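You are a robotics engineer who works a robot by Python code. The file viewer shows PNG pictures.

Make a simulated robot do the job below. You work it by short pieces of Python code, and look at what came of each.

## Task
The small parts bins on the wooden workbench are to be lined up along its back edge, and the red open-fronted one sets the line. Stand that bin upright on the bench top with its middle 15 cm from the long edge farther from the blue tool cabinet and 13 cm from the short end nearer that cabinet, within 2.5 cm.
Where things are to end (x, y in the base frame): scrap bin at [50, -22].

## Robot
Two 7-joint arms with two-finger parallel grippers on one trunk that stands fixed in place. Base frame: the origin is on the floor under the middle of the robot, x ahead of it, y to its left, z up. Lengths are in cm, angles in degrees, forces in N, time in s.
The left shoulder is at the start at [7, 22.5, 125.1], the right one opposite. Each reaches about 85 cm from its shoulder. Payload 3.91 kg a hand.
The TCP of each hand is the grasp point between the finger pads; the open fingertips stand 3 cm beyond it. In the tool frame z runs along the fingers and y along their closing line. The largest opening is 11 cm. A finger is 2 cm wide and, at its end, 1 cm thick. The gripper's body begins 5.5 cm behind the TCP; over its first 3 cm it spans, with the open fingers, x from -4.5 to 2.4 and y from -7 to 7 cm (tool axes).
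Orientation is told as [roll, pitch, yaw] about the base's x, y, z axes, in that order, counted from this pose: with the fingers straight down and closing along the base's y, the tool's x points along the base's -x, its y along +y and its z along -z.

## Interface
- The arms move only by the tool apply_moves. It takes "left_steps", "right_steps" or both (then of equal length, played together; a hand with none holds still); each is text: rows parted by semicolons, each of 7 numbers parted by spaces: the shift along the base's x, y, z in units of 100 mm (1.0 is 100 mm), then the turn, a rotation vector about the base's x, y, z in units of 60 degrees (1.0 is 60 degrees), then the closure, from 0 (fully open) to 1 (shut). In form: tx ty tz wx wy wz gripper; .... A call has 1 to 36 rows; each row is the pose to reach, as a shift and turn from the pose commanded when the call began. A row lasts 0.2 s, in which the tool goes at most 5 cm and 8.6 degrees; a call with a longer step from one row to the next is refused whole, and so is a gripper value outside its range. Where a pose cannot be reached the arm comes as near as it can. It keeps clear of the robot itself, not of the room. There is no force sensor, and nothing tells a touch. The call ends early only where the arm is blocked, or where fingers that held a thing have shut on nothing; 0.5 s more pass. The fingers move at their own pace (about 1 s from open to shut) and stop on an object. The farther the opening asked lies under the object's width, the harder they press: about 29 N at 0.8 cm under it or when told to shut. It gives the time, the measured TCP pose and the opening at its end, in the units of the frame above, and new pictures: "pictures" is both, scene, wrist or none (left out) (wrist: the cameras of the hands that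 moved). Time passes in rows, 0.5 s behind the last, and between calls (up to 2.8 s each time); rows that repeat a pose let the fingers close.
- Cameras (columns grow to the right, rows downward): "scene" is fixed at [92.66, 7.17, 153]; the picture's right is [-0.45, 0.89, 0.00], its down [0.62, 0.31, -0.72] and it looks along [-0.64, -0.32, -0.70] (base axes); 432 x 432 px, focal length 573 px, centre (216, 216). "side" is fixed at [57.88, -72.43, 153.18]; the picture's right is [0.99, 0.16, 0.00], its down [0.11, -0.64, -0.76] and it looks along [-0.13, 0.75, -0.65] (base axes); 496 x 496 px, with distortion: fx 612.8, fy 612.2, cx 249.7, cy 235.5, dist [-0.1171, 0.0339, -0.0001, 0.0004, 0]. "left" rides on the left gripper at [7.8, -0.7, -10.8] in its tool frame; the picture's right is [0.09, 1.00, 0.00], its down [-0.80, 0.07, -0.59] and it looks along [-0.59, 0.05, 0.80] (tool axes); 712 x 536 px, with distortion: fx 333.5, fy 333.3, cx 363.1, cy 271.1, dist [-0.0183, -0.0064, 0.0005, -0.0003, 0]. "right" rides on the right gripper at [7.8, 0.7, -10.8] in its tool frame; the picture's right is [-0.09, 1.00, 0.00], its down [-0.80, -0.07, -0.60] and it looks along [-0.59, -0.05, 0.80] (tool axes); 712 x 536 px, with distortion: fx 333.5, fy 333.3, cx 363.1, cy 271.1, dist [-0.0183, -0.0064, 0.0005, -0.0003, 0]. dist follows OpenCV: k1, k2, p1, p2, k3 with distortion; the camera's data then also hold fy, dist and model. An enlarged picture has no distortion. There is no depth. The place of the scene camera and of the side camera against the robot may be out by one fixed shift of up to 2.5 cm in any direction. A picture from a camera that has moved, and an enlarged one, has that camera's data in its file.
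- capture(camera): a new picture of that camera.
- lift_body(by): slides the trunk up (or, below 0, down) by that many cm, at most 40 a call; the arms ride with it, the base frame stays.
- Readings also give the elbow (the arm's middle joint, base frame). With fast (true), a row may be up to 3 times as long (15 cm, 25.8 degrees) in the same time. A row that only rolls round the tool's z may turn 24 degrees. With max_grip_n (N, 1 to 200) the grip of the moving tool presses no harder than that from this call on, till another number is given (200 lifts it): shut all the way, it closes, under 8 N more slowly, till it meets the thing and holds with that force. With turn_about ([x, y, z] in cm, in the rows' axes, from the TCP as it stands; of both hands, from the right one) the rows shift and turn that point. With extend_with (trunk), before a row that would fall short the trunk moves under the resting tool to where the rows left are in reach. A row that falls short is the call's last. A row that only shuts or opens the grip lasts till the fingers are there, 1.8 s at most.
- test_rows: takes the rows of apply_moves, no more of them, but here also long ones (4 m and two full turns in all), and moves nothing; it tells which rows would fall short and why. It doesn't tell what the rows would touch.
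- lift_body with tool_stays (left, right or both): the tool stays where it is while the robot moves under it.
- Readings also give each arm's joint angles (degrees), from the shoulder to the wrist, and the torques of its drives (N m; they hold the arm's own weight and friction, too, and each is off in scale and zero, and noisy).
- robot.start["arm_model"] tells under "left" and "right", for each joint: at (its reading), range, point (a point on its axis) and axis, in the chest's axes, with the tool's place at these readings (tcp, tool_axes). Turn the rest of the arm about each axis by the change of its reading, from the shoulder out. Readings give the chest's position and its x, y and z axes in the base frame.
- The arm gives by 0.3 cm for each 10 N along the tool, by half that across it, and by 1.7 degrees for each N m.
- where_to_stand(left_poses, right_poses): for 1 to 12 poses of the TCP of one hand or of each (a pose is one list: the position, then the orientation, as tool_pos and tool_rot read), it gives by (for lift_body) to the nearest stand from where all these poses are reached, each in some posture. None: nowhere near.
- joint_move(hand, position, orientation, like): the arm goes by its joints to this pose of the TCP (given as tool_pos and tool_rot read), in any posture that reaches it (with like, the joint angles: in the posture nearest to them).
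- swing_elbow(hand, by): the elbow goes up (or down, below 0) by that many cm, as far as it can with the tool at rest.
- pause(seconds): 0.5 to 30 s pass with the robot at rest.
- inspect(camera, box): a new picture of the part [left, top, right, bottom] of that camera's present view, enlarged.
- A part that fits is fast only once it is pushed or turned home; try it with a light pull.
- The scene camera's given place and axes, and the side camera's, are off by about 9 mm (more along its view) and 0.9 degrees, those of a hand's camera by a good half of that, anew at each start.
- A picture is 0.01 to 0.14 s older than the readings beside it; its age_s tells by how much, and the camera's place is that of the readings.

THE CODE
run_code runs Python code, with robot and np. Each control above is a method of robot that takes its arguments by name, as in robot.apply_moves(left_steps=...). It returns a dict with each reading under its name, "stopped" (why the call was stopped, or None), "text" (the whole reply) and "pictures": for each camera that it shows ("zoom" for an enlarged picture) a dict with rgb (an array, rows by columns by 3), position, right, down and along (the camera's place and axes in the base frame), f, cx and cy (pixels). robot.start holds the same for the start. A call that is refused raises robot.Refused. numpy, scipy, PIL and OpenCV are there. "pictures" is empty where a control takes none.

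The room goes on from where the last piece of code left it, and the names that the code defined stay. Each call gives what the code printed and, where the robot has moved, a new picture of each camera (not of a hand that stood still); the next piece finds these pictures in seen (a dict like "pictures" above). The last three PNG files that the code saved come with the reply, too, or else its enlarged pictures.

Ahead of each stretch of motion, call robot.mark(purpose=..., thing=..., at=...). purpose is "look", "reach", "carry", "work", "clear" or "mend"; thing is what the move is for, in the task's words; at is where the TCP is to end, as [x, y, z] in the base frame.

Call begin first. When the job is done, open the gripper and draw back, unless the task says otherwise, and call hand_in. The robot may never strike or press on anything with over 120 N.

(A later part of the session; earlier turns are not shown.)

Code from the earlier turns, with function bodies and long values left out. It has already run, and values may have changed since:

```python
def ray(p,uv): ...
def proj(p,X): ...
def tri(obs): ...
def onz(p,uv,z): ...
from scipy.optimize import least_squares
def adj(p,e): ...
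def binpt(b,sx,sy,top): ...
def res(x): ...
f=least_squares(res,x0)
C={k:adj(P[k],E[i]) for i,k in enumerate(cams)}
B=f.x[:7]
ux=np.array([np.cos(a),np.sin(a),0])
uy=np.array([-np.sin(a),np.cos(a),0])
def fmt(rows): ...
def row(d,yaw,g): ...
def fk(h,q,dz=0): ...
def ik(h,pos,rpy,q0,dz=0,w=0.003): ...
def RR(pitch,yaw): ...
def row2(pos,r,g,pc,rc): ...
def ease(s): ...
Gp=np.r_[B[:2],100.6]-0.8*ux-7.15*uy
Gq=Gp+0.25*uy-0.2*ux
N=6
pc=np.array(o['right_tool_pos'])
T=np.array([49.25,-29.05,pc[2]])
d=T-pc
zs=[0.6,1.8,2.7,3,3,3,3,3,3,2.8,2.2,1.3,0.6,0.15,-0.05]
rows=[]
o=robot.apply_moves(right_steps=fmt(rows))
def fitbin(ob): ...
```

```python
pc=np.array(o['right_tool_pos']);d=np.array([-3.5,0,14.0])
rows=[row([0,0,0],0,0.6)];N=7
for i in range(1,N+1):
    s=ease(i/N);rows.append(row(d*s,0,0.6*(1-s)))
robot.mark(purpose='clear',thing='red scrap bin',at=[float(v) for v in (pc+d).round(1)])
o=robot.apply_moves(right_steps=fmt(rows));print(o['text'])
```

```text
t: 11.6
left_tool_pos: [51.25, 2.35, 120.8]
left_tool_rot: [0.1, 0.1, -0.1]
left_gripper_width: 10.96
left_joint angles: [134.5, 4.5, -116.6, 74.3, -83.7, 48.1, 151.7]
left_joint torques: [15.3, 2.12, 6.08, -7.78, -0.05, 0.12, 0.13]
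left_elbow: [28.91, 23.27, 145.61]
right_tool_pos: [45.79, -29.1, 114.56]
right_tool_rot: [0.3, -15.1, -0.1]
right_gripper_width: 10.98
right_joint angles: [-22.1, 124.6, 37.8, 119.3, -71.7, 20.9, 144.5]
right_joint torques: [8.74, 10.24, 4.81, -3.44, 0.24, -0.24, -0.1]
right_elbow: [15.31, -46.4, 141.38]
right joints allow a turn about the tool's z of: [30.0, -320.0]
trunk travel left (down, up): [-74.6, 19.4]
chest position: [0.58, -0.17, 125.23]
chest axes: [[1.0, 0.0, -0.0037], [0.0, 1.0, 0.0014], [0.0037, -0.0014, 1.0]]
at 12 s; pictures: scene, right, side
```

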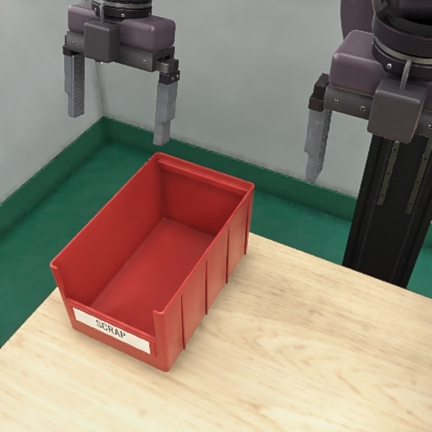

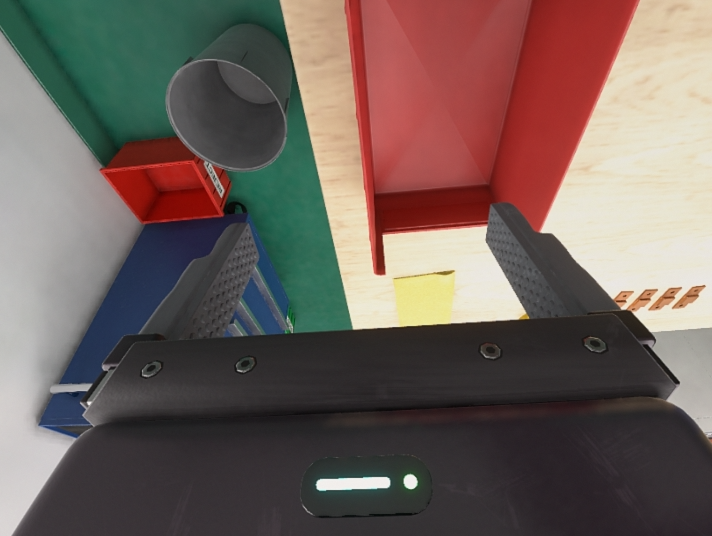

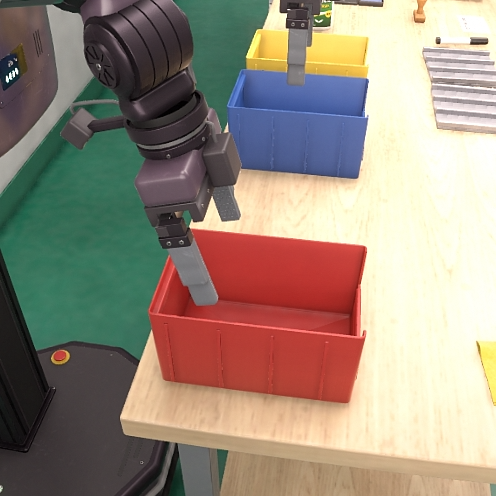

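Request:
hand_in()

```text
Handed in.
```

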